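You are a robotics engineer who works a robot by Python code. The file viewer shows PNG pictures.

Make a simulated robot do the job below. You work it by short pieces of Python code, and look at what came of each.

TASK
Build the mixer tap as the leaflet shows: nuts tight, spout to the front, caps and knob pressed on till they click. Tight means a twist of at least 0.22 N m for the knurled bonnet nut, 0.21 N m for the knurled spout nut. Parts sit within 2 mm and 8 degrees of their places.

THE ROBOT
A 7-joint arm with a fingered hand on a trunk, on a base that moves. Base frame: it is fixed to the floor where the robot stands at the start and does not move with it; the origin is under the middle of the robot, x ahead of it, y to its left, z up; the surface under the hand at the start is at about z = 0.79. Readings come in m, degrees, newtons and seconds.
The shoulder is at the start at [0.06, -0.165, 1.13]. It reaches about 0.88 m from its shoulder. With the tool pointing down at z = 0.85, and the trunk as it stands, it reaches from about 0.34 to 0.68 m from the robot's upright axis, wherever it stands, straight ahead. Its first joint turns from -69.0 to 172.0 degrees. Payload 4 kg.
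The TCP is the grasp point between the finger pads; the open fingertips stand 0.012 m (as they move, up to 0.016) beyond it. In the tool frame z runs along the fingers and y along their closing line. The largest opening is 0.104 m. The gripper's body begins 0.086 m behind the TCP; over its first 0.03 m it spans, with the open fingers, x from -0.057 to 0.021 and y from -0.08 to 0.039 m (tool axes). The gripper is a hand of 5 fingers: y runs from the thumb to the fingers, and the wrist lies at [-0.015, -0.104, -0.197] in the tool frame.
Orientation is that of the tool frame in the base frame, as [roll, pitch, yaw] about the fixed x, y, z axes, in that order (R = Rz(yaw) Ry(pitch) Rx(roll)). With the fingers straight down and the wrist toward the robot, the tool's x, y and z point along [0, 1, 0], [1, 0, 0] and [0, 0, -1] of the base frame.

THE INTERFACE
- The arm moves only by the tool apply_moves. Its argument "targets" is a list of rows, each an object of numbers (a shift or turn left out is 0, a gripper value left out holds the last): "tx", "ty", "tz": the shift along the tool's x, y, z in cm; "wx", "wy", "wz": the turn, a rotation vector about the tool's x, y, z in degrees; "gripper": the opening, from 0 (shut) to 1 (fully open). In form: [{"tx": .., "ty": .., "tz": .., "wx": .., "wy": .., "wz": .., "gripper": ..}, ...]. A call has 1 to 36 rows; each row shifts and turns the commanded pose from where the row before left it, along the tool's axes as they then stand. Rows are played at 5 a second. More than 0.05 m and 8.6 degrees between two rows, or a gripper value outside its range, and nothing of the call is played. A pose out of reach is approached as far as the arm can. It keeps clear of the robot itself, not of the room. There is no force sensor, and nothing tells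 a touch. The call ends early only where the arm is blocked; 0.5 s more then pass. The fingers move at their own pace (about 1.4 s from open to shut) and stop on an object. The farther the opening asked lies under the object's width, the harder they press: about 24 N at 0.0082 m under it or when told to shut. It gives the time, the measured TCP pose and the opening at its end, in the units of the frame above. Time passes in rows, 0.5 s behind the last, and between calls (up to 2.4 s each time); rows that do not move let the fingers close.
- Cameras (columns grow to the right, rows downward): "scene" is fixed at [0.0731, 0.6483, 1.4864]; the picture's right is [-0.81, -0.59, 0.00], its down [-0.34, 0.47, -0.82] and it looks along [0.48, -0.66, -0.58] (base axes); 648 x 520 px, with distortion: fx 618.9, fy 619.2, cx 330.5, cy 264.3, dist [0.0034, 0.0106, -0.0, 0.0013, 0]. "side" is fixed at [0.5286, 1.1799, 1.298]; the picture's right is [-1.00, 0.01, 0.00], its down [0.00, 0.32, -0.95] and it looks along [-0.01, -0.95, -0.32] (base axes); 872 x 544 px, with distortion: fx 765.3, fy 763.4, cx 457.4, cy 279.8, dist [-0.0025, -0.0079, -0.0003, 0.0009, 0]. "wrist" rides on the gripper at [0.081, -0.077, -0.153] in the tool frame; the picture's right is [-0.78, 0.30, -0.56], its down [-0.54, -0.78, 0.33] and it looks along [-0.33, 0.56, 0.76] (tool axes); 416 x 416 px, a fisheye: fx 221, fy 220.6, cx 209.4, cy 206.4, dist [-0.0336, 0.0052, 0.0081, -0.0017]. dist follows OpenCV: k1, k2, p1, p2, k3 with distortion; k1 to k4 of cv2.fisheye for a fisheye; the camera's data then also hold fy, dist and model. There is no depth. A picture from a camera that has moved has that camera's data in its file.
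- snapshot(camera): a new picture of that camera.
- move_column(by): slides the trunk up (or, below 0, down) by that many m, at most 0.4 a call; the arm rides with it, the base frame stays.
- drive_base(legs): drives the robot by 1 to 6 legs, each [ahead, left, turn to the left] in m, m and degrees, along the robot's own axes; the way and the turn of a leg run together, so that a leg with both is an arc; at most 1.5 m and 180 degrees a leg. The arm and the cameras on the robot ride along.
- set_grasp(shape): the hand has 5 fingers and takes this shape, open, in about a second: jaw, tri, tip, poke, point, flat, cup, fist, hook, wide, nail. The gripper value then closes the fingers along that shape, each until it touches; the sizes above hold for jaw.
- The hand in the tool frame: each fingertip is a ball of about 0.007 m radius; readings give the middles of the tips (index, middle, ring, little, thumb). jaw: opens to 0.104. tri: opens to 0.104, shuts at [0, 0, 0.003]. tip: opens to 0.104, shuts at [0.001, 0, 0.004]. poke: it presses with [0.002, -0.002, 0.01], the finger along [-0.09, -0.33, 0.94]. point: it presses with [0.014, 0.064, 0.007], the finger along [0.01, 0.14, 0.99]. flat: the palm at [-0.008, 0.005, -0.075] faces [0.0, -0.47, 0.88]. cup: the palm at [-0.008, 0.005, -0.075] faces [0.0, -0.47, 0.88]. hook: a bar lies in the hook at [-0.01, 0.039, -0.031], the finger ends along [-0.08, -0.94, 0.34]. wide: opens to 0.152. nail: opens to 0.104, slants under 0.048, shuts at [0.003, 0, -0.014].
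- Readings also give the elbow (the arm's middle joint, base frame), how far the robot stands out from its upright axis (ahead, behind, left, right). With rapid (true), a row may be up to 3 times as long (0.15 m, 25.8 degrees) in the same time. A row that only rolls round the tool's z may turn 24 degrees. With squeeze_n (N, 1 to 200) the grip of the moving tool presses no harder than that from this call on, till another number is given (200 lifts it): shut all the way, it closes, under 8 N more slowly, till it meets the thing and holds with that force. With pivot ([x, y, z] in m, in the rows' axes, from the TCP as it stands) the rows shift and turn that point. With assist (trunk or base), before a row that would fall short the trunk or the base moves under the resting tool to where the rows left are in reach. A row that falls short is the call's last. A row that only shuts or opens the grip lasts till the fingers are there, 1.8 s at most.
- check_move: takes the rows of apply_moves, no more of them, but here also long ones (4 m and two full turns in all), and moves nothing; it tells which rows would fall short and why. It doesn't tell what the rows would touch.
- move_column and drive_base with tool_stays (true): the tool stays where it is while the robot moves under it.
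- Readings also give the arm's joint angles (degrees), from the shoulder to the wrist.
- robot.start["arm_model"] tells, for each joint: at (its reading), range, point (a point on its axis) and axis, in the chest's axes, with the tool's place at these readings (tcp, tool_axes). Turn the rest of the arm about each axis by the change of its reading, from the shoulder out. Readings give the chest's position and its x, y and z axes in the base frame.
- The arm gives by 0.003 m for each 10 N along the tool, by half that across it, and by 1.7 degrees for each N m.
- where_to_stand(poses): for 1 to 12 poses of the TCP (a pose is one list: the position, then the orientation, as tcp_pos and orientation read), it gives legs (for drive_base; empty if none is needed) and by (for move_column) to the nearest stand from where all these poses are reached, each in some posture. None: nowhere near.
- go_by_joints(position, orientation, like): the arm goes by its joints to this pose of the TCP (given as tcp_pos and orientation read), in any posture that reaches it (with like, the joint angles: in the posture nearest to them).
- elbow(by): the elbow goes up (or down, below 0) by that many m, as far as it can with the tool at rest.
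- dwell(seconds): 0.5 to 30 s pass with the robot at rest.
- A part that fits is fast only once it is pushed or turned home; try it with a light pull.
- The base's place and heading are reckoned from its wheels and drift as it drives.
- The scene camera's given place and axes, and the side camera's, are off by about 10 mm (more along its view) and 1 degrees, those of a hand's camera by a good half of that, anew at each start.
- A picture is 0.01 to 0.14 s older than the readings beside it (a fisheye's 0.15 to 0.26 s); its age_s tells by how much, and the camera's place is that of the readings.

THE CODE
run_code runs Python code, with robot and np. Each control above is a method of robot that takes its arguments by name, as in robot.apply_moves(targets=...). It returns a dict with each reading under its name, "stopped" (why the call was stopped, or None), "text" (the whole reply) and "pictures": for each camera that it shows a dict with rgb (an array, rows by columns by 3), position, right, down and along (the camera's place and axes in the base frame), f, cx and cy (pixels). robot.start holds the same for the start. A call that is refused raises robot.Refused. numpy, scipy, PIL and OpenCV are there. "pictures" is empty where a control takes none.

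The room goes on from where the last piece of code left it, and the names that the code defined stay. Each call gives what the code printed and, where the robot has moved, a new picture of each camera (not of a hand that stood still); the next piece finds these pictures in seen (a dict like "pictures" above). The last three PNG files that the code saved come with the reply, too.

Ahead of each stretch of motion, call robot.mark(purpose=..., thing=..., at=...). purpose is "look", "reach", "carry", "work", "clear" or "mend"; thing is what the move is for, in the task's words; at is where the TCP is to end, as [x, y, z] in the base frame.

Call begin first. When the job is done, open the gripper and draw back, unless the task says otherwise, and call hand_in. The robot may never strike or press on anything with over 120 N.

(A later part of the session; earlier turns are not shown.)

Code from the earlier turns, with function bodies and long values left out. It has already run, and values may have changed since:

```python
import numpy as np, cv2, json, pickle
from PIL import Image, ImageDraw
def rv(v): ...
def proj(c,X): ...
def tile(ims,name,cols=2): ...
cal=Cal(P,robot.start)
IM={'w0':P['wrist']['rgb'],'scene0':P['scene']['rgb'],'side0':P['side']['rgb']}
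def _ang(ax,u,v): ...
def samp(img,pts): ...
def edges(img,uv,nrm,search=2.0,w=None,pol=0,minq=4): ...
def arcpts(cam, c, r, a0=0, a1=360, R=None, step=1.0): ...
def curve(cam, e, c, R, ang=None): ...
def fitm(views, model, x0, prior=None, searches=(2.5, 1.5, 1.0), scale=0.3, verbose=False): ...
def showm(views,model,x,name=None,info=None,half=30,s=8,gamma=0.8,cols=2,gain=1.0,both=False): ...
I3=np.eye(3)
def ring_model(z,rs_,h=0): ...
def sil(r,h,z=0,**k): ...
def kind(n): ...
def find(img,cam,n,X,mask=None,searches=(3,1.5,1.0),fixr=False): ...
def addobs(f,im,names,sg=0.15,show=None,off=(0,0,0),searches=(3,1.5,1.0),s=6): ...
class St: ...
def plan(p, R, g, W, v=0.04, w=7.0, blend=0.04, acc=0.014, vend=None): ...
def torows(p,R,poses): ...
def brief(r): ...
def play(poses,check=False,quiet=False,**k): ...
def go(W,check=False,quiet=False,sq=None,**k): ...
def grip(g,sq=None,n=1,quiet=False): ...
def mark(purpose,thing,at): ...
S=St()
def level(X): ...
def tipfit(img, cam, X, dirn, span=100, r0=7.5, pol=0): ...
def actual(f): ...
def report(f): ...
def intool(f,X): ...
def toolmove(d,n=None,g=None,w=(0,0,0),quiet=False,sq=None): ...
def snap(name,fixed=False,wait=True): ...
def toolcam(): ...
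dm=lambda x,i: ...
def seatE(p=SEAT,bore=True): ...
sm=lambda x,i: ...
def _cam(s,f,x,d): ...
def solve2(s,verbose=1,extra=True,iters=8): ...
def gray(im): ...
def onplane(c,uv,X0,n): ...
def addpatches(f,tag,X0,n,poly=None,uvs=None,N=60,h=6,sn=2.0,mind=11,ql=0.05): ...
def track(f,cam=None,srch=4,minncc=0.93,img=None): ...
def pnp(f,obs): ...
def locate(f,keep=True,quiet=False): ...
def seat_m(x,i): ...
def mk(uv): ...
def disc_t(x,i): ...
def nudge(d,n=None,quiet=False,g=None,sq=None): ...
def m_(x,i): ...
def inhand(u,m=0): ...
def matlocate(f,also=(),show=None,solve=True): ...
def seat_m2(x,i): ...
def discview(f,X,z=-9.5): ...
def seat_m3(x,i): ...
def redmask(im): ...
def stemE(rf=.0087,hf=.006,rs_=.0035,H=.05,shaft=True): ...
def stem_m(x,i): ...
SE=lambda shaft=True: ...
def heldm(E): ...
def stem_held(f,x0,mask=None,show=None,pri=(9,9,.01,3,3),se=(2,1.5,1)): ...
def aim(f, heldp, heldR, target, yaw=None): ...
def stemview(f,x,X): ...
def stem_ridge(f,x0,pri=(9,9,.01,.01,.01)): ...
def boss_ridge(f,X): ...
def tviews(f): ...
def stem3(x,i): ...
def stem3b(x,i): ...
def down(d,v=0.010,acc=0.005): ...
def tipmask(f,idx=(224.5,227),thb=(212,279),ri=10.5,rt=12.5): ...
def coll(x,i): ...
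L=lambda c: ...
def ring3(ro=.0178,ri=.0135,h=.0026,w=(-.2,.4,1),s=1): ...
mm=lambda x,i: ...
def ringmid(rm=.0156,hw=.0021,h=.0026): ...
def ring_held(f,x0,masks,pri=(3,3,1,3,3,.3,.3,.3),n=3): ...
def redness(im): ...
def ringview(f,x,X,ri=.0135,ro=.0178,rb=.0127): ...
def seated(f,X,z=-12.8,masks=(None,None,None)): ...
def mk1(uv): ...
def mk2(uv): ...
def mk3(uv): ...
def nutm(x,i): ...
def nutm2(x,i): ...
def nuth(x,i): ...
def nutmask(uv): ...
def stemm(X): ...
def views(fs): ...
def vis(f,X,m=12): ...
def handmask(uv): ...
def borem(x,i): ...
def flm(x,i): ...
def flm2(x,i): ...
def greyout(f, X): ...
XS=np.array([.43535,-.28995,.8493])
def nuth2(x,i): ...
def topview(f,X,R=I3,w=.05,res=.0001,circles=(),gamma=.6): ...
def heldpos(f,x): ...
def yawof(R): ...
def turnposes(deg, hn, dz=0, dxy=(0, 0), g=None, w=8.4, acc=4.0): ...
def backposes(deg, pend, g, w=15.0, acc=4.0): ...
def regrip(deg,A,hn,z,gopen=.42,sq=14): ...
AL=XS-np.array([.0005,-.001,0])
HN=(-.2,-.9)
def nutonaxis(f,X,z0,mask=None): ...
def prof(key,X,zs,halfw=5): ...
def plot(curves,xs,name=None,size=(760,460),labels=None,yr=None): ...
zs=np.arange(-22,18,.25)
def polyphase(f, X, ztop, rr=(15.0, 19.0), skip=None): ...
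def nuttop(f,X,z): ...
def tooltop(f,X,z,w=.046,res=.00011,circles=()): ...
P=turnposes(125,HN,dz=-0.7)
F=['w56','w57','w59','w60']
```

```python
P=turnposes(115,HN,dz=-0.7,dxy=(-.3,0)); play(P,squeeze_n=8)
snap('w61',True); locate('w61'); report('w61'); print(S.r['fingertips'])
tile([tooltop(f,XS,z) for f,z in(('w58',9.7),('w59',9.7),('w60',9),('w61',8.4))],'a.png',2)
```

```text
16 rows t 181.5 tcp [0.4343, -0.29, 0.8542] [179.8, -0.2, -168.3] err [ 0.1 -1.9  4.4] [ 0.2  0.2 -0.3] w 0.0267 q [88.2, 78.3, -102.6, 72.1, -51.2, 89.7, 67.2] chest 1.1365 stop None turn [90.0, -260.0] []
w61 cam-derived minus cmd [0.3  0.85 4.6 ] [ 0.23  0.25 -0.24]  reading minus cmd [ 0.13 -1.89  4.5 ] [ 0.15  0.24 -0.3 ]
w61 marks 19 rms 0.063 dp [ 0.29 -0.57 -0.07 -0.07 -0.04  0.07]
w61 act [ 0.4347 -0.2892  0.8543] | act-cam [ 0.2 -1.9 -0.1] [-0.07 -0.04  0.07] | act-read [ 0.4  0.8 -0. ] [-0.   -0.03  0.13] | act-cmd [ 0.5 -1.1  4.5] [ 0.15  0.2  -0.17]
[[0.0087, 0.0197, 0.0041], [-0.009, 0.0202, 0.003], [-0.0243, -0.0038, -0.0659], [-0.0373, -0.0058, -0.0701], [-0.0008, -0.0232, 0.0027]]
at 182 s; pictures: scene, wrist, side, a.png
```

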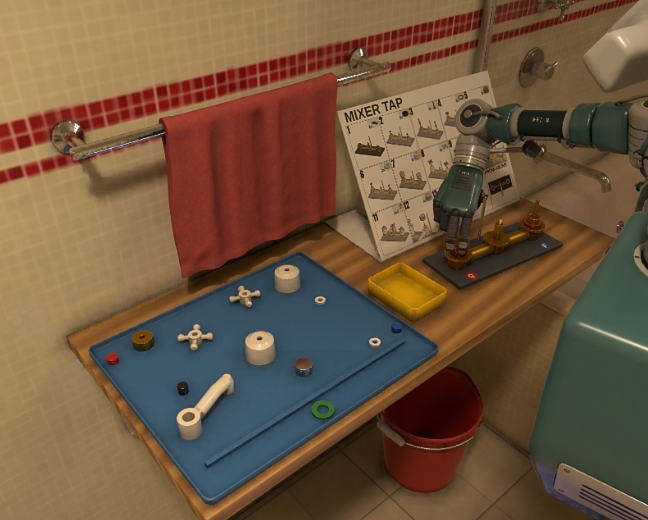

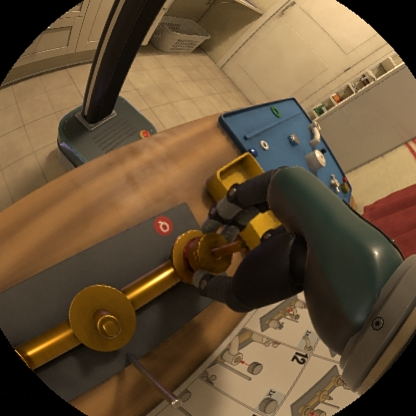

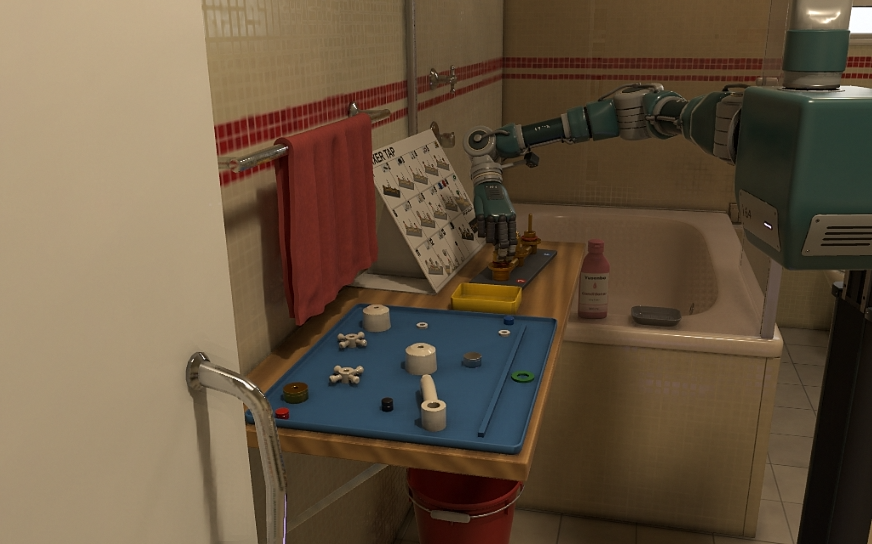

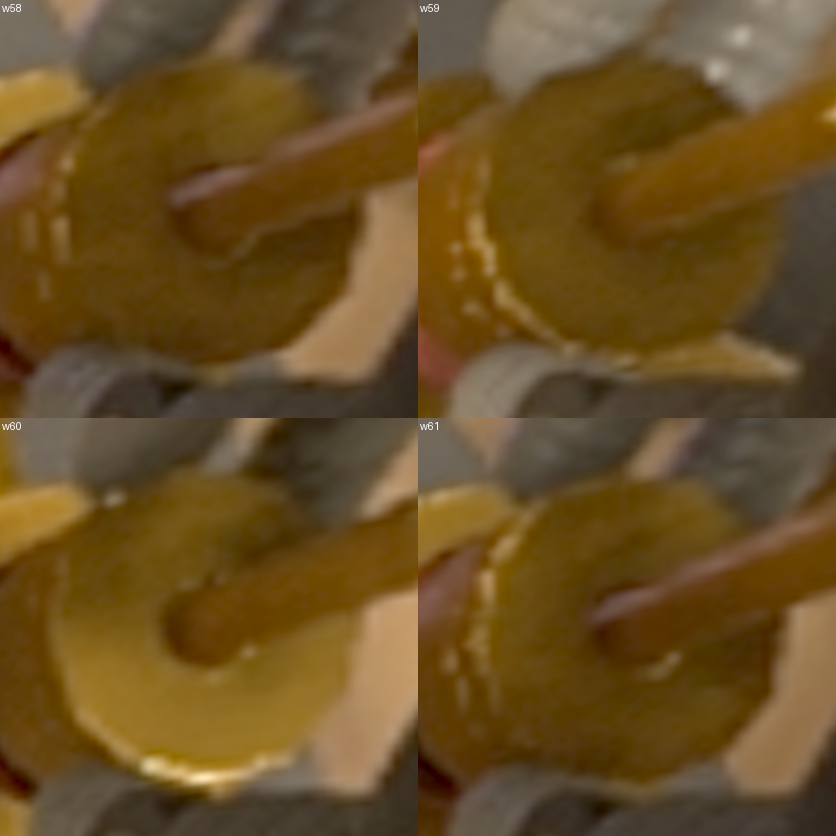

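```python
regrip(240,AL,HN,.8498,sq=8)
snap('w62',True); locate('w62'); report('w62'); print(S.r['fingertips'])
P=turnposes(125,HN,dz=-0.7); play(P,squeeze_n=8)
snap('w63',True); locate('w63'); report('w63'); print(S.r['fingertips'])
tile([tooltop(f,XS,z) for f,z in(('w59',9.7),('w60',9),('w62',8.4),('w63',7.7))],'a.png',2)
F=['w56','w57','w59','w60','w62','w63']; tile([plot([prof(k+f,XS,zs)[:,1] for f in F],zs,labels=F) for k in('side','scene')],'b.png',2)
```

```text
22 rows t 189.4 tcp [0.4352, -0.2895, 0.8543] [179.7, -0.3, 71.6] err [-0.6 -0.5  4.5] [ 0.2 -0.4 -0.4] w 0.0273 q [105.5, 102.7, -117.9, 117.2, -125.0, 50.9, -134.4] chest 1.1353 stop None turn [330.0, -20.0] []
w62 cam-derived minus cmd [1.14 0.8  5.28] [-0.    0.27 -0.2 ]  reading minus cmd [-0.67 -0.76  4.5 ] [-0.06  0.13 -0.3 ]
w62 marks 97 rms 0.055 dp [-0.23 -0.31  0.24  0.03 -0.19 -0.02]
w62 act [ 0.4358 -0.2893  0.8549] | act-cam [-1.1 -1.1 -0.2] [ 0.03 -0.19 -0.02] | act-read [0.7 0.5 0.6] [ 0.09 -0.05  0.08] | act-cmd [ 0.  -0.3  5.1] [ 0.03  0.08 -0.22]
[[0.0087, 0.0197, 0.0041], [-0.0088, 0.021, 0.0026], [-0.0249, -0.0053, -0.0648], [-0.0374, -0.0052, -0.0703], [0.0001, -0.0229, 0.0026]]
17 rows t 193.6 tcp [0.4347, -0.2903, 0.8548] [179.8, -0.1, -53.3] err [ 0.4 -0.6  5.7] [-0.2  0.1 -0.3] w 0.0272 q [97.3, 68.5, -113.6, 91.7, -97.2, 109.2, -14.4] chest 1.1364 stop None turn [200.0, -140.0] []
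w63 cam-derived minus cmd [-0.17 -2.32  6.29] [-0.17  0.13 -0.32]  reading minus cmd [ 0.45 -0.65  5.7 ] [-0.12  0.16 -0.3 ]
w63 marks 35 rms 0.116 dp [ 0.26  0.04 -0.4   0.1   0.04  0.02]
w63 act [ 0.4347 -0.2911  0.8547] | act-cam [ 0.6  0.9 -0.7] [0.1  0.04 0.02] | act-read [-0.  -0.8 -0.1] [ 0.04  0.01 -0.01] | act-cmd [ 0.4 -1.4  5.6] [-0.08  0.17 -0.31]
[[0.0087, 0.0197, 0.0041], [-0.0075, 0.0202, 0.0032], [-0.0249, -0.0053, -0.0648], [-0.0374, -0.0052, -0.0703], [-0.001, -0.0233, 0.0041]]
at 194 s; pictures: scene, wrist, side, a.png, b.png
```

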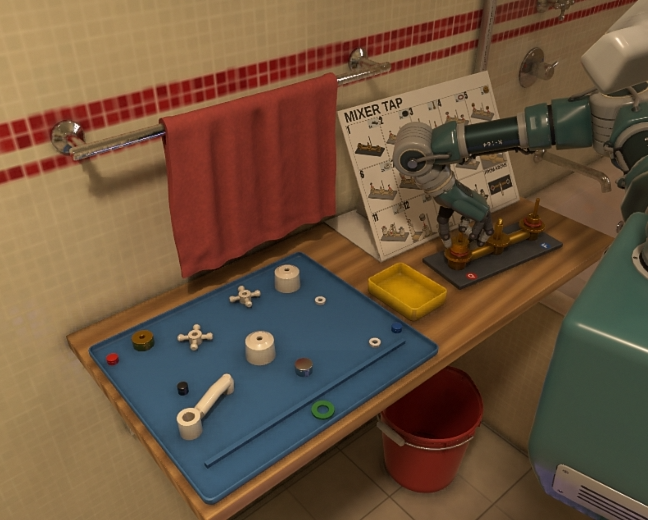

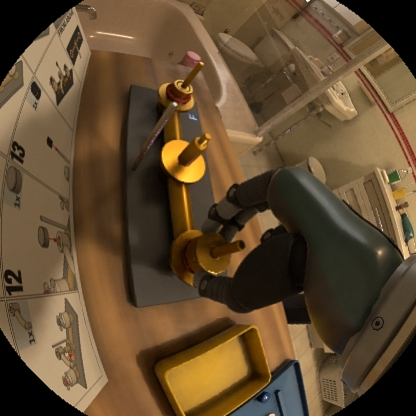

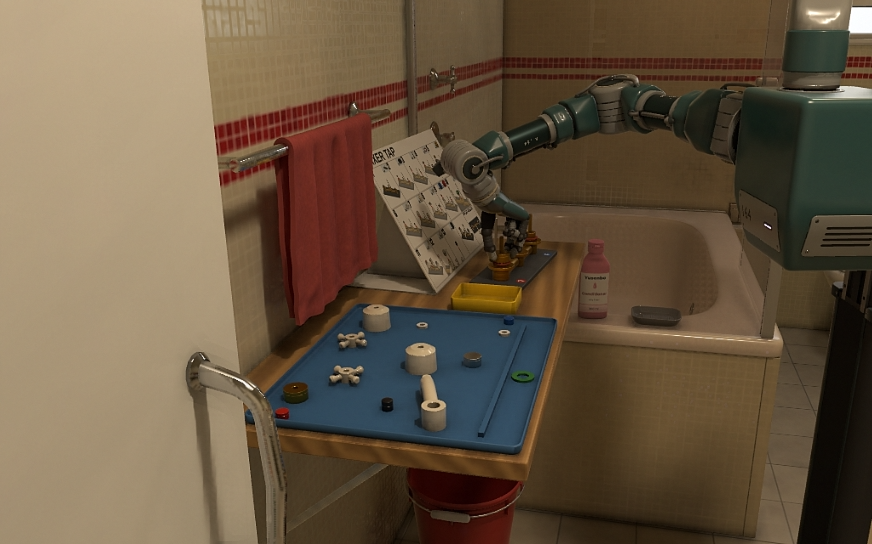

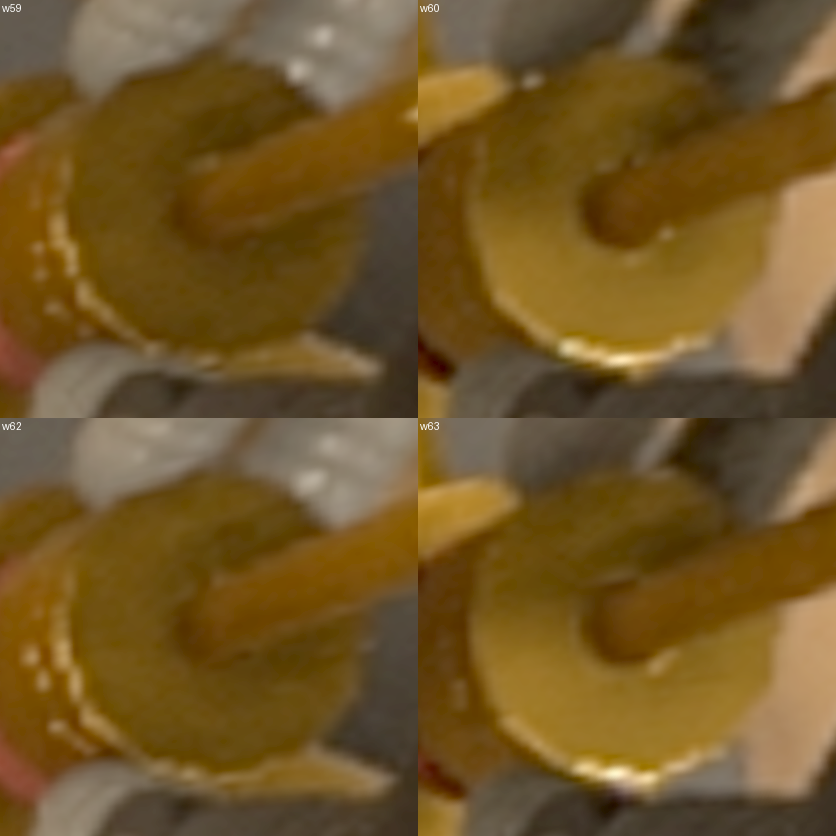

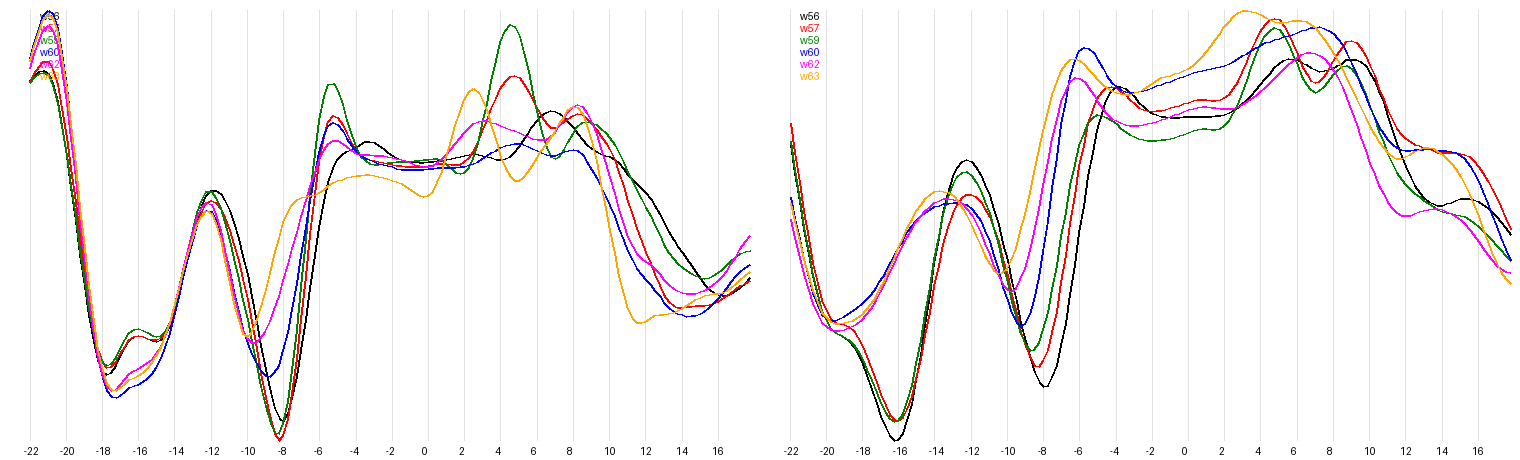

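```python
P=turnposes(115,HN,dz=0.0,dxy=(-.2,0)); play(P,squeeze_n=8)
snap('w64',True); locate('w64'); report('w64'); print(S.r['fingertips'])
tile([tooltop(f,XS,z) for f,z in(('w61',9),('w62',9),('w63',8.6),('w64',8.2))],'a.png',2)
```

```text
16 rows t 197.7 tcp [0.4351, -0.2901, 0.8544] [180.0, 0.0, -168.4] err [ 0.8 -2.   5.3] [ 0.   0.  -0.4] w 0.0264 q [89.4, 78.4, -104.1, 72.2, -50.8, 89.4, 67.0] chest 1.1361 stop None turn [90.0, -260.0] []
w64 cam-derived minus cmd [-1.71 -1.88  5.59] [ 0.16 -0.13 -0.36]  reading minus cmd [ 1.03 -1.99  5.4 ] [ 0.12 -0.08 -0.4 ]
w64 marks 20 rms 0.07 dp [ 0.87  1.01 -0.69 -0.02 -0.01  0.08]
w64 act [ 0.4348 -0.289   0.8539] | act-cam [ 2.2  1.  -0.8] [-0.02 -0.01  0.08] | act-read [-0.5  1.1 -0.6] [ 0.01 -0.05  0.12] | act-cmd [ 0.5 -0.9  4.8] [ 0.13 -0.13 -0.28]
[[0.0095, 0.0203, 0.004], [-0.0087, 0.02, 0.0038], [-0.0249, -0.0053, -0.0648], [-0.0374, -0.0052, -0.0703], [-0.001, -0.0233, 0.0041]]
at 198 s; pictures: scene, wrist, side, a.png
```

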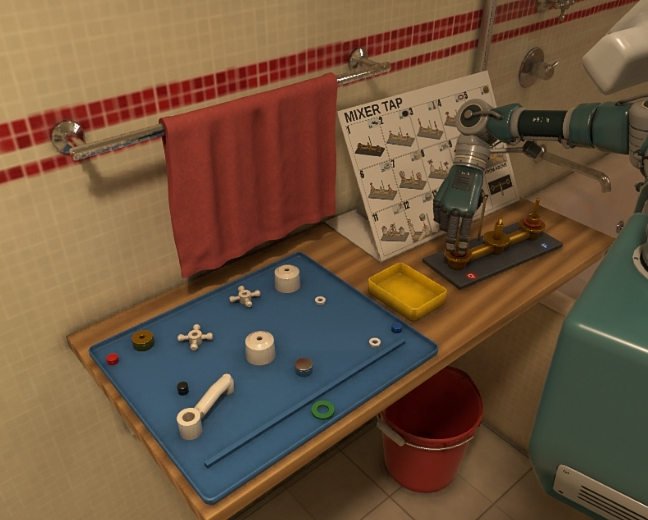

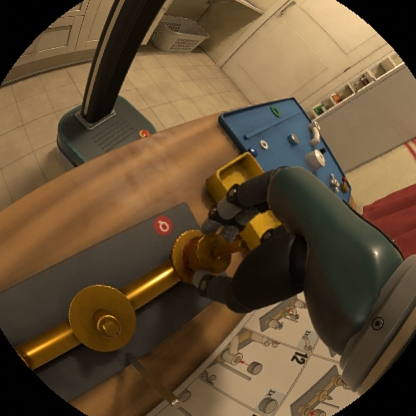

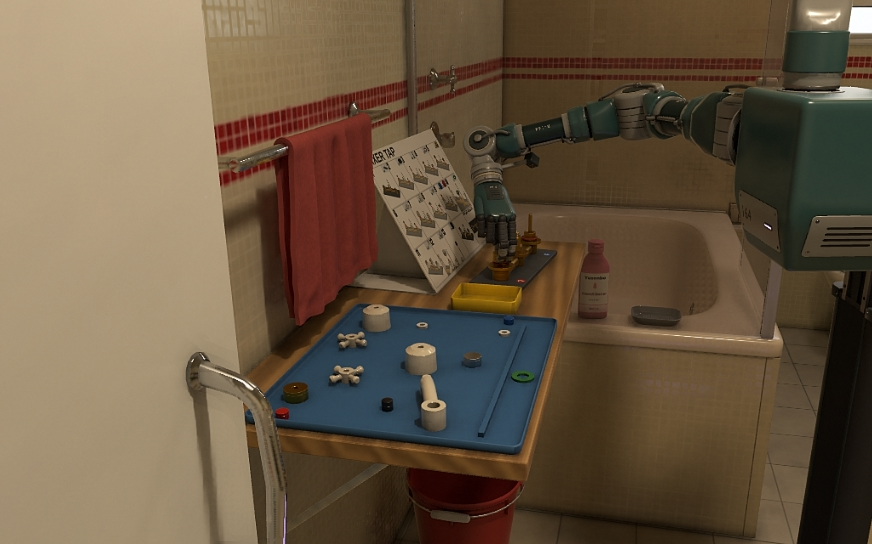

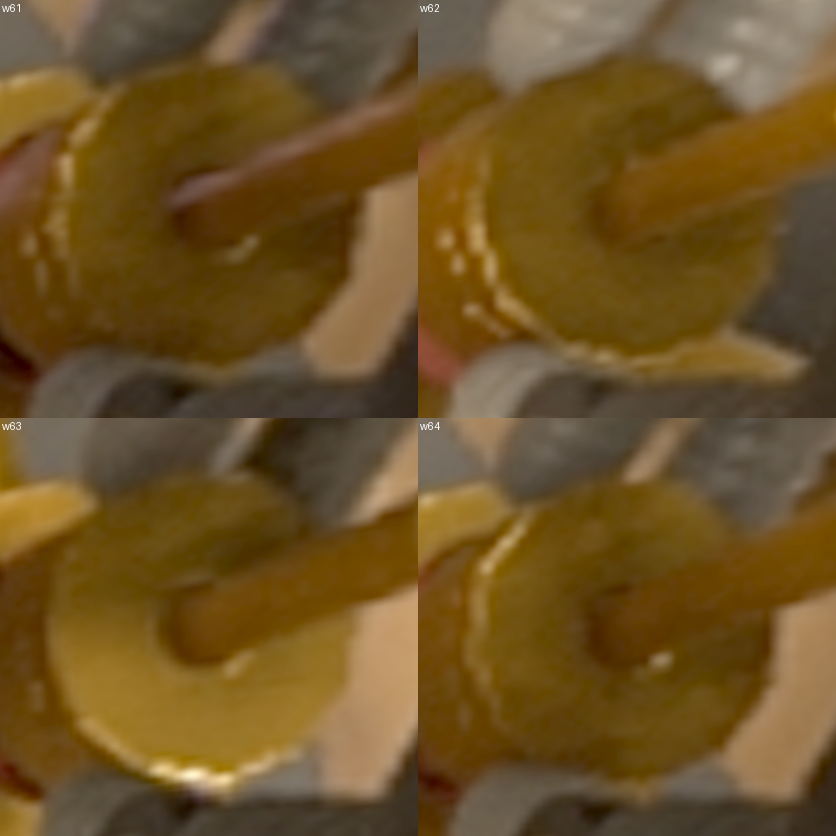

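```python
regrip(240,AL,HN,.8488,sq=8)
snap('w65',True); locate('w65'); report('w65'); print(S.r['fingertips'])
P=turnposes(125,HN,dz=-0.4); play(P,squeeze_n=8)
snap('w66',True); locate('w66'); report('w66'); print(S.r['fingertips'])
tile([tooltop(f,XS,z) for f,z in(('w62',9),('w63',8.6),('w65',8.2),('w66',7.7))],'a.png',2)
F=['w56','w59','w62','w63','w65','w66']; tile([plot([prof(k+f,XS,zs)[:,1] for f in F],zs,labels=F) for k in('side','scene')],'b.png',2)
```

```text
22 rows t 205.4 tcp [0.4349, -0.2909, 0.8539] [-179.9, 0.0, 71.6] err [-0.9 -1.9  5.1] [ 0.   0.1 -0.4] w 0.0238 q [103.9, 102.2, -116.2, 117.0, -124.5, 51.3, -134.5] chest 1.1334 stop None turn [330.0, -20.0] []
w65 cam-derived minus cmd [ 0.53 -0.78  5.02] [ 0.07  0.19 -0.26]  reading minus cmd [-0.67 -1.66  5.  ] [ 0.03  0.1  -0.3 ]
w65 marks 95 rms 0.051 dp [ 0.57 -0.15  0.13 -0.04 -0.02 -0.  ]
w65 act [ 0.4363 -0.2904  0.8539] | act-cam [-0.  -0.6  0.1] [-0.04 -0.02 -0.  ] | act-read [1.2 0.3 0.1] [-0.    0.08  0.04] | act-cmd [ 0.5 -1.4  5.1] [ 0.03  0.18 -0.26]
[[0.0093, 0.0198, 0.0047], [-0.0087, 0.02, 0.0038], [-0.0247, -0.0057, -0.0645], [-0.0368, -0.0064, -0.0701], [-0.001, -0.0233, 0.0041]]
17 rows t 209.6 tcp [0.4339, -0.2906, 0.8556] [180.0, -0.1, -53.1] err [-0.4 -0.9  7.2] [-0.1 -0.1 -0.1] w 0.0255 q [92.9, 69.1, -107.3, 92.0, -99.1, 111.3, -14.8] chest 1.1334 stop None turn [200.0, -140.0] []
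w66 cam-derived minus cmd [-0.6  -1.21  5.83] [-0.05  0.03 -0.01]  reading minus cmd [-0.35 -0.95  7.2 ] [ 0.   0.  -0.1]
w66 marks 35 rms 0.13 dp [ 0.99  0.56 -1.19 -0.01  0.   -0.02]
w66 act [ 0.4348 -0.2902  0.8537] | act-cam [ 1.1  0.7 -0.5] [-0.01  0.   -0.02] | act-read [ 0.9  0.4 -1.9] [-0.06  0.03  0.07] | act-cmd [ 0.5 -0.5  5.3] [-0.06  0.03 -0.03]
[[0.0093, 0.0198, 0.0047], [-0.0094, 0.0208, 0.0027], [-0.0245, -0.0043, -0.0656], [-0.038, -0.0049, -0.0714], [0.0002, -0.0222, 0.0029]]
at 210 s; pictures: scene, wrist, side, a.png, b.png
```

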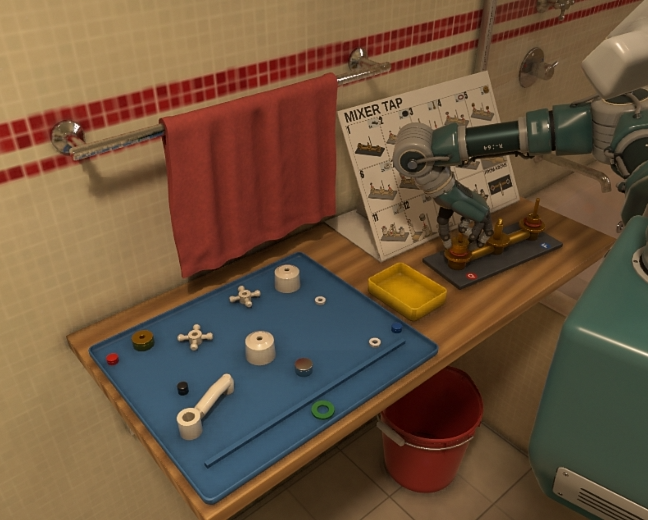

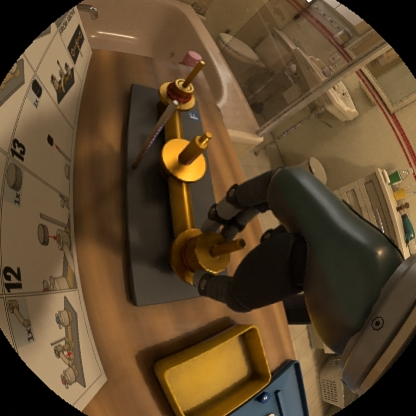

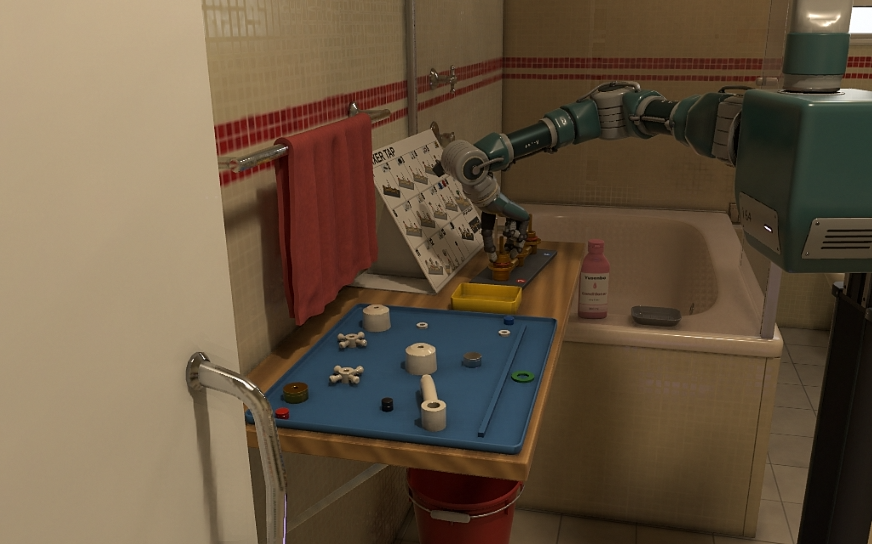

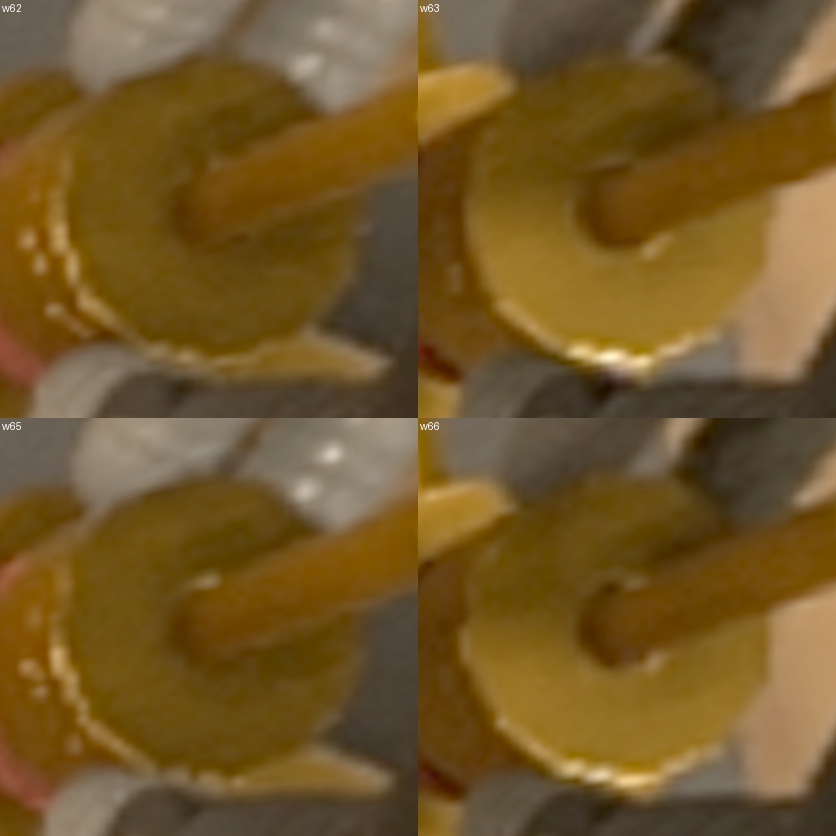

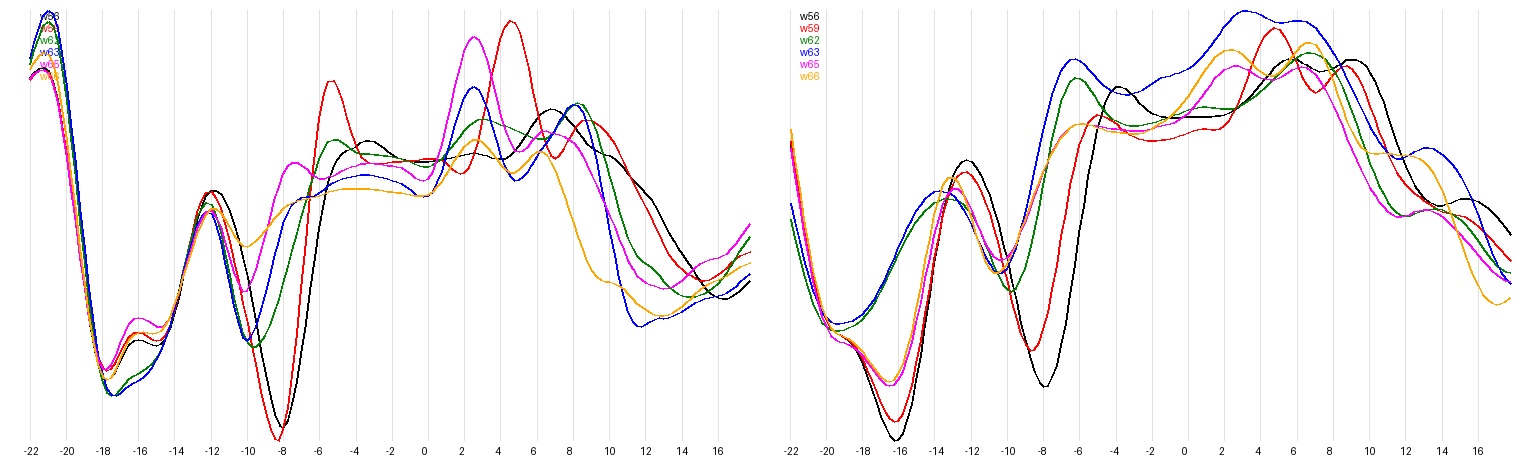

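```python
def polyfit(f,X,z,r=.0171,N=12,parts=(((95,150),0),((195,275),0),((-75,75),2)),se=1.3):
    c=cal.cam(f); C=X+[0,0,z*1e-3]; TH=[];D=[];W=[];G=[]
    for k,(a,pol) in enumerate(parts):
        ang=arcpts(c,C,r,*a,step=.6); uv,nr,_=curve(c,dict(r=r,z=0),C,I3,ang); uv2,_,_=curve(c,dict(r=r+.001,z=0),C,I3,ang); sc=((uv2-uv)*nr).sum(1)
        d,q,ok=edges(IM[f],uv,nr,se,None,pol,3); TH+=list(ang[ok]); D+=list((d/sc)[ok]); W+=list(np.clip(q[ok]/12,.2,1)); G+=[k]*ok.sum()
    TH,D,W,G=map(np.array,(TH,D,W,G)); cols=[np.cos(N*TH),np.sin(N*TH)]
    for k in range(len(parts)):
        m=(G==k)*1.
        if m.sum()>5: t=(TH-TH[G==k].mean())*m; cols+=[m,t,t*t]
    A=np.stack(cols,1); w=W.copy()
    for it in range(6):
        s=np.linalg.lstsq(A*w[:,None],D*w,rcond=None)[0]; e=D-A@s; w=W/np.sqrt(1+(e/.2)**2)
    ph=np.degrees(np.arctan2(s[1],s[0]))/N; return ph%(360/N),np.hypot(s[0],s[1]),1.48*np.median(np.abs(e)),len(D)
Z=dict(w56=11,w57=10.5,w58=10,w59=10,w60=9.5,w61=9,w62=9,w63=8.5,w64=8,w65=8,w66=7.6)
for f,z in Z.items():
    ph,am,e,n=polyfit(f,XS,z); y=yawof(actual(f)[1]); print(f,'world phase %.1f  rel hand %.1f  amp %.2f err %.2f n %d'%(ph,(ph-y)%30,am,e,n))
```

```text
w56 world phase 26.0  rel hand 14.2  amp 0.13 err 0.12 n 172
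w57 world phase 17.2  rel hand 15.0  amp 0.18 err 0.16 n 151
w58 world phase 2.0  rel hand 14.9  amp 0.14 err 0.17 n 146
w59 world phase 2.9  rel hand 21.1  amp 0.10 err 0.22 n 164
w60 world phase 0.2  rel hand 23.4  amp 0.19 err 0.22 n 161
w61 world phase 5.4  rel hand 23.6  amp 0.16 err 0.16 n 158
w62 world phase 3.9  rel hand 22.1  amp 0.18 err 0.14 n 162
w63 world phase 2.1  rel hand 25.4  amp 0.23 err 0.19 n 154
w64 world phase 7.9  rel hand 26.2  amp 0.28 err 0.20 n 162
w65 world phase 7.1  rel hand 25.4  amp 0.12 err 0.22 n 170
w66 world phase 4.5  rel hand 27.5  amp 0.27 err 0.26 n 163
at 210 s; pictures: none, as the robot has not moved
```

```python
def phase(f,X,z):
    ph,am,e,n=polyfit(f,X,z); y=yawof(actual(f)[1]); print(f,'yaw %.1f world phase %.1f  rel hand %.1f  amp %.2f err %.2f n %d'%(y,ph,(ph-y)%30,am,e,n))
P=turnposes(105,HN,dz=-0.2,dxy=(-.2,0)); play(P,squeeze_n=8)
snap('w67',True); locate('w67'); report('w67'); print(S.r['fingertips']); phase('w67',XS,7.3)
tile([tooltop(f,XS,z) for f,z in(('w64',8),('w65',8),('w66',7.6),('w67',7.3))],'a.png',2)
```

```text
15 rows t 213.6 tcp [0.4363, -0.2882, 0.8531] [180.0, 0.0, -158.5] err [ 2.2 -0.   4.9] [ 0.  -0.  -0.5] w 0.0242 q [84.2, 75.7, -97.1, 70.2, -54.7, 95.5, 60.6] chest 1.135 stop None turn [100.0, -250.0] []
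w67 cam-derived minus cmd [0.09 0.84 4.44] [-0.04 -0.13 -0.3 ]  reading minus cmd [2.27 0.09 4.9 ] [ 0.  -0.  -0.4]
w67 marks 22 rms 0.087 dp [ 0.29 -0.3   0.2   0.07  0.03 -0.03]
w67 act [ 0.4356 -0.288   0.8531] | act-cam [ 1.4 -0.7  0.4] [ 0.07  0.03 -0.03] | act-read [-0.8  0.1 -0. ] [ 0.03 -0.1   0.07] | act-cmd [1.5 0.2 4.9] [ 0.03 -0.1  -0.33]
[[0.0104, 0.0192, 0.0049], [-0.0088, 0.019, 0.0036], [-0.0245, -0.0043, -0.0656], [-0.038, -0.0049, -0.0714], [-0.0005, -0.0236, 0.003]]
w67 yaw -158.3 world phase 20.5  rel hand 28.8  amp 0.16 err 0.22 n 144
at 214 s; pictures: scene, wrist, side, a.png
```

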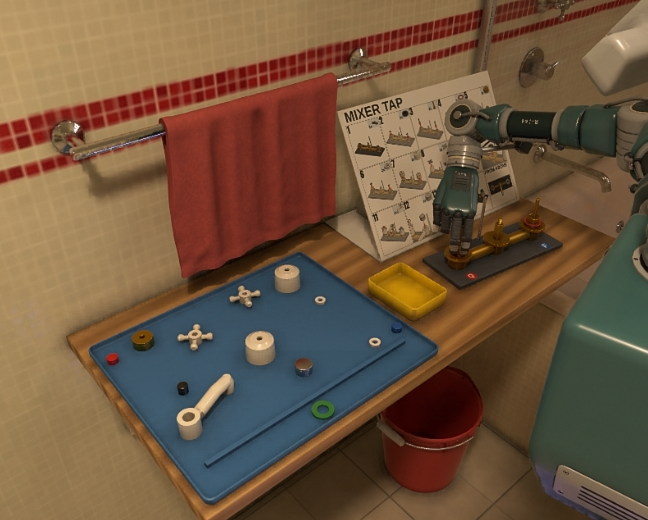

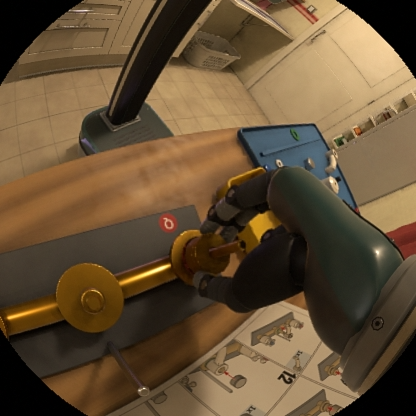

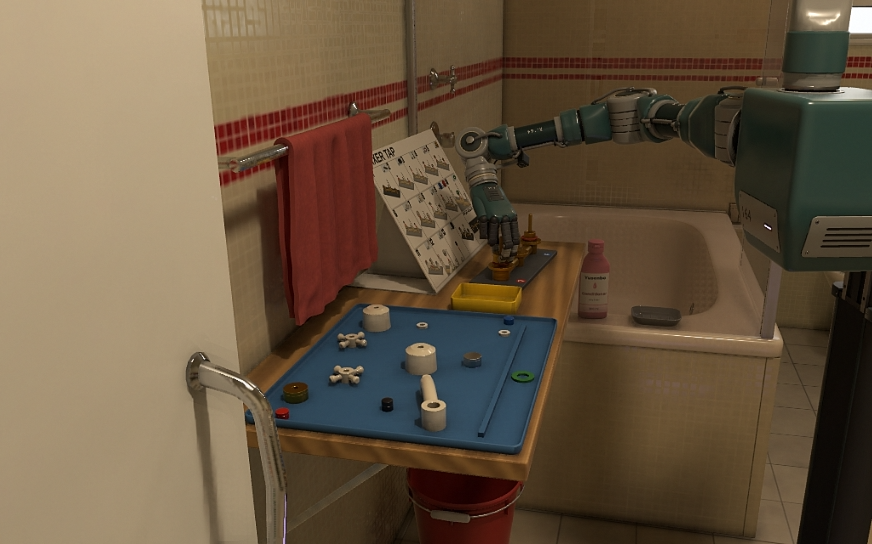

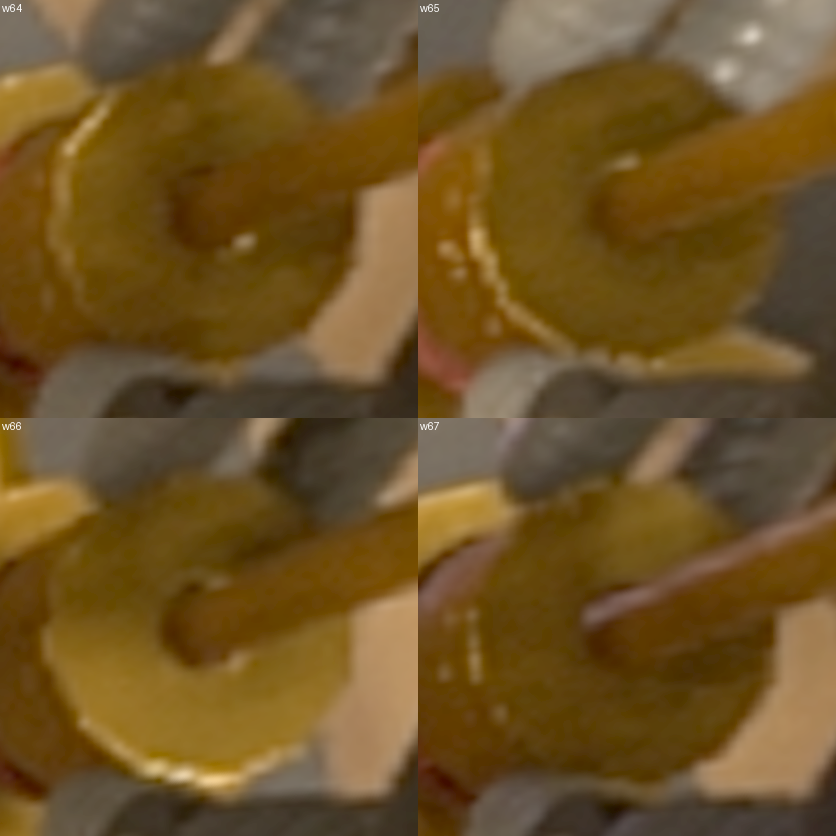

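```python
regrip(230,AL,HN,.8478,sq=8)
snap('w68',True); locate('w68'); report('w68'); print(S.r['fingertips']); phase('w68',XS,7.3)
P=turnposes(135,HN,dz=-0.4); play(P,squeeze_n=8)
snap('w69',True); locate('w69'); report('w69'); print(S.r['fingertips']); phase('w69',XS,6.8)
tile([tooltop(f,XS,z) for f,z in(('w65',8),('w66',7.6),('w68',7.3),('w69',6.8))],'a.png',2)
F=['w56','w62','w65','w66','w68','w69']; tile([plot([prof(k+f,XS,zs)[:,1] for f in F],zs,labels=F) for k in('side','scene')],'b.png',2)
```

```text
22 rows t 220.9 tcp [0.4354, -0.2885, 0.8547] [180.0, 0.1, 71.8] err [-0.4  0.5  6.9] [-0.1  0.  -0.2] w 0.0298 q [91.0, 101.3, -105.0, 117.2, -123.9, 49.3, -132.7] chest 1.1305 stop None turn [330.0, -20.0] []
w68 cam-derived minus cmd [0.69 0.75 7.12] [-0.13  0.24 -0.09]  reading minus cmd [-0.17  0.64  7.  ] [-0.1   0.03 -0.2 ]
w68 marks 94 rms 0.044 dp [ 0.23 -1.03 -0.17  0.04 -0.09 -0.03]
w68 act [ 0.4363 -0.2894  0.8547] | act-cam [-0.2 -1.1 -0.2] [ 0.04 -0.09 -0.03] | act-read [ 0.7 -1.  -0.1] [0.01 0.12 0.08] | act-cmd [ 0.5 -0.3  6.9] [-0.09  0.15 -0.12]
[[0.0086, 0.0197, 0.0035], [-0.0089, 0.0215, 0.0043], [-0.0248, -0.0073, -0.0631], [-0.0356, -0.008, -0.0673], [-0.0004, -0.0228, 0.004]]
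w68 yaw 71.9 world phase 22.0  rel hand 10.1  amp 0.25 err 0.27 n 165
18 rows t 225.4 tcp [0.435, -0.2899, 0.8536] [179.8, -0.3, -63.0] err [ 0.9 -0.4  6.2] [-0.4  0.  -0. ] w 0.0275 q [91.1, 67.9, -105.5, 87.5, -94.4, 112.4, -7.9] chest 1.1352 stop None turn [190.0, -150.0] []
w69 cam-derived minus cmd [ 0.76 -0.95  5.65] [-0.42  0.01 -0.04]  reading minus cmd [ 0.86 -0.36  6.2 ] [-0.36  0.04 -0.1 ]
w69 marks 25 rms 0.131 dp [ 0.42 -0.07  0.21  0.06  0.05  0.13]
w69 act [ 0.4354 -0.2903  0.8535] | act-cam [0.5 0.2 0.5] [0.06 0.05 0.13] | act-read [ 0.4 -0.4 -0.1] [-0.    0.02  0.19] | act-cmd [ 1.2 -0.7  6.1] [-0.36  0.06  0.09]
[[0.0086, 0.0197, 0.0035], [-0.0079, 0.0217, 0.0039], [-0.0249, -0.0051, -0.0659], [-0.0368, -0.0058, -0.0711], [-0.0002, -0.0216, 0.0026]]
w69 yaw -62.9 world phase 5.5  rel hand 8.4  amp 0.23 err 0.20 n 134
at 226 s; pictures: scene, wrist, side, a.png, b.png
```

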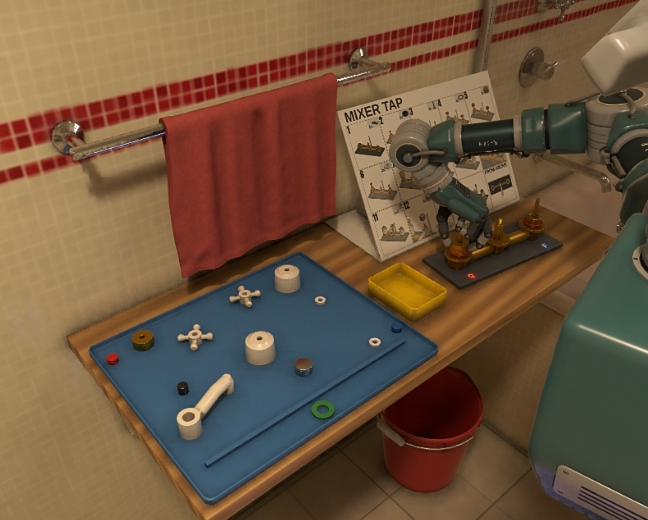

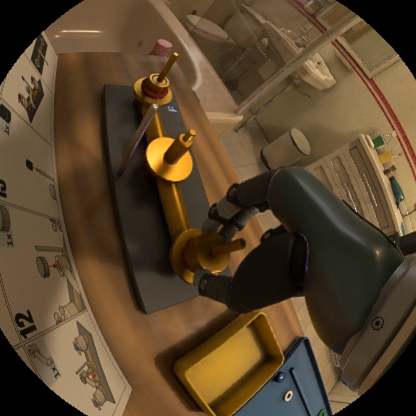

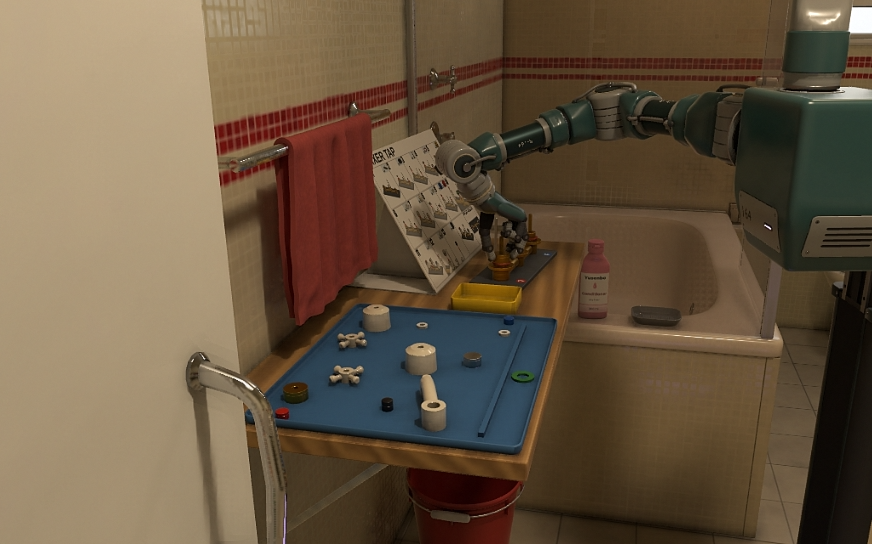

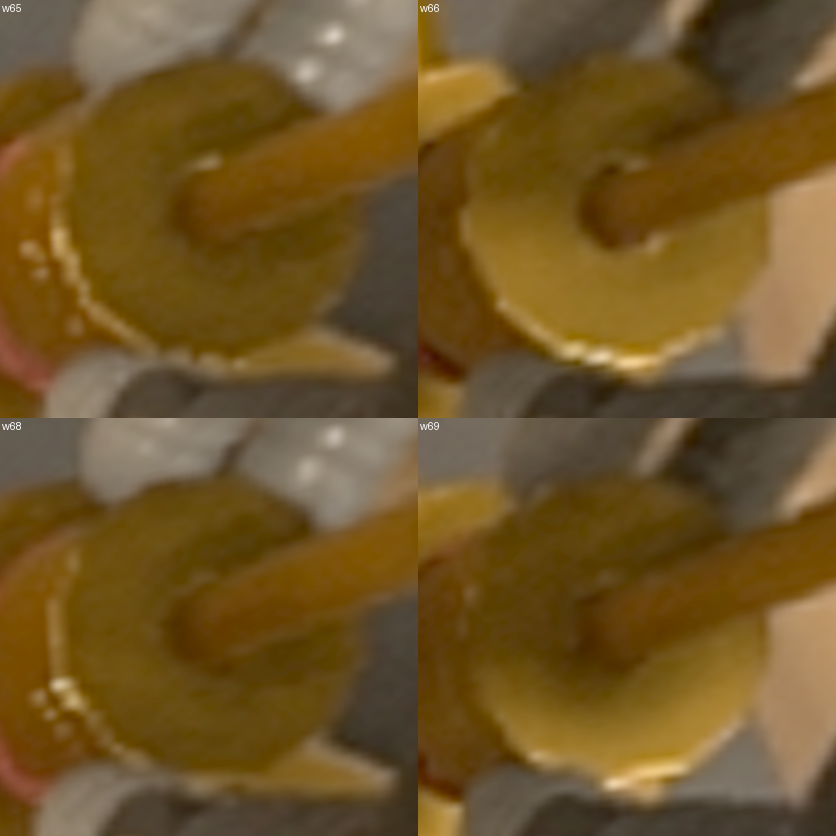

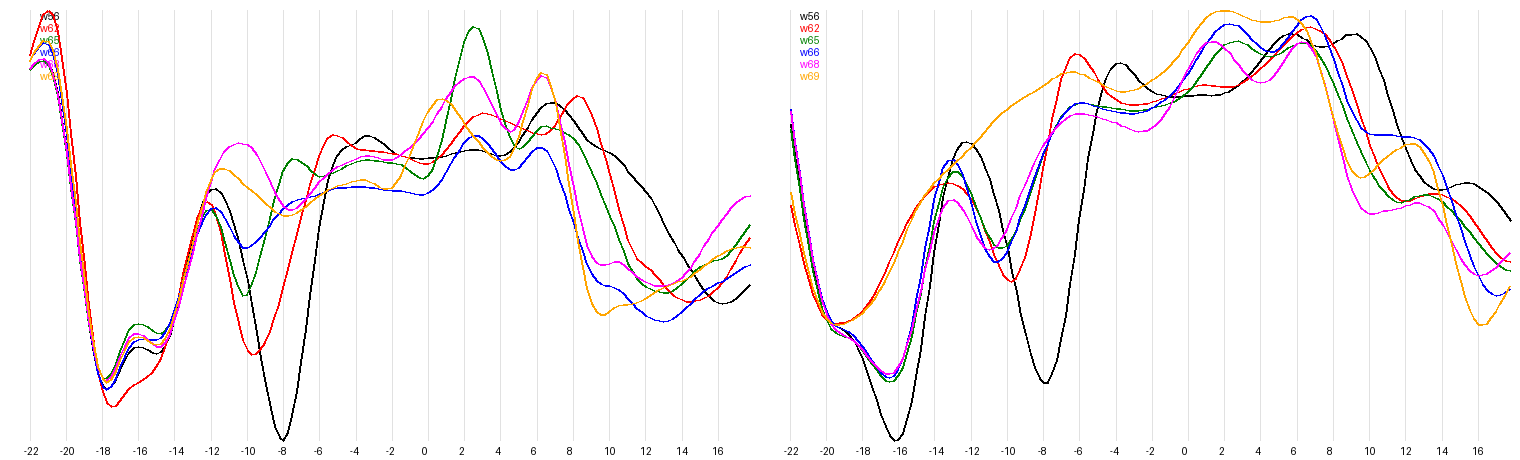

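```python
P=turnposes(45,HN,dz=0.5); play(P,squeeze_n=8)
snap('w70',True); locate('w70'); report('w70'); print(S.r['fingertips']); phase('w70',XS,6.7)
tile([tooltop(f,XS,z) for f,z in(('w69',6.8),('w70',6.7))],'a.png',2)
```

```text
7 rows t 227.8 tcp [0.4358, -0.2883, 0.854] [179.9, 0.1, -107.7] err [1.9 0.6 6.1] [0.1 0.1 0.3] w 0.0263 q [86.4, 67.2, -99.4, 71.7, -73.3, 111.8, 23.2] chest 1.1352 stop None turn [150.0, -200.0] []
w70 cam-derived minus cmd [-0.57 -0.65  7.09] [0.02 0.08 0.37]  reading minus cmd [1.97 0.46 6.1 ] [0.13 0.06 0.4 ]
w70 marks 12 rms 0.101 dp [ 0.38  0.52 -0.23  0.2  -0.09  0.11]
w70 act [ 0.435  -0.2884  0.8543] | act-cam [ 1.6  1.1 -0.7] [ 0.2  -0.09  0.11] | act-read [-0.9 -0.   0.3] [ 0.09 -0.08  0.09] | act-cmd [1.1 0.4 6.4] [ 0.21 -0.01  0.49]
[[0.0086, 0.0197, 0.0035], [-0.0097, 0.0199, 0.0035], [-0.0249, -0.0051, -0.0659], [-0.0368, -0.0058, -0.0711], [-0.0022, -0.0223, 0.0031]]
w70 yaw -107.5 world phase 8.6  rel hand 26.1  amp 0.28 err 0.21 n 165
at 228 s; pictures: scene, wrist, side, a.png
```

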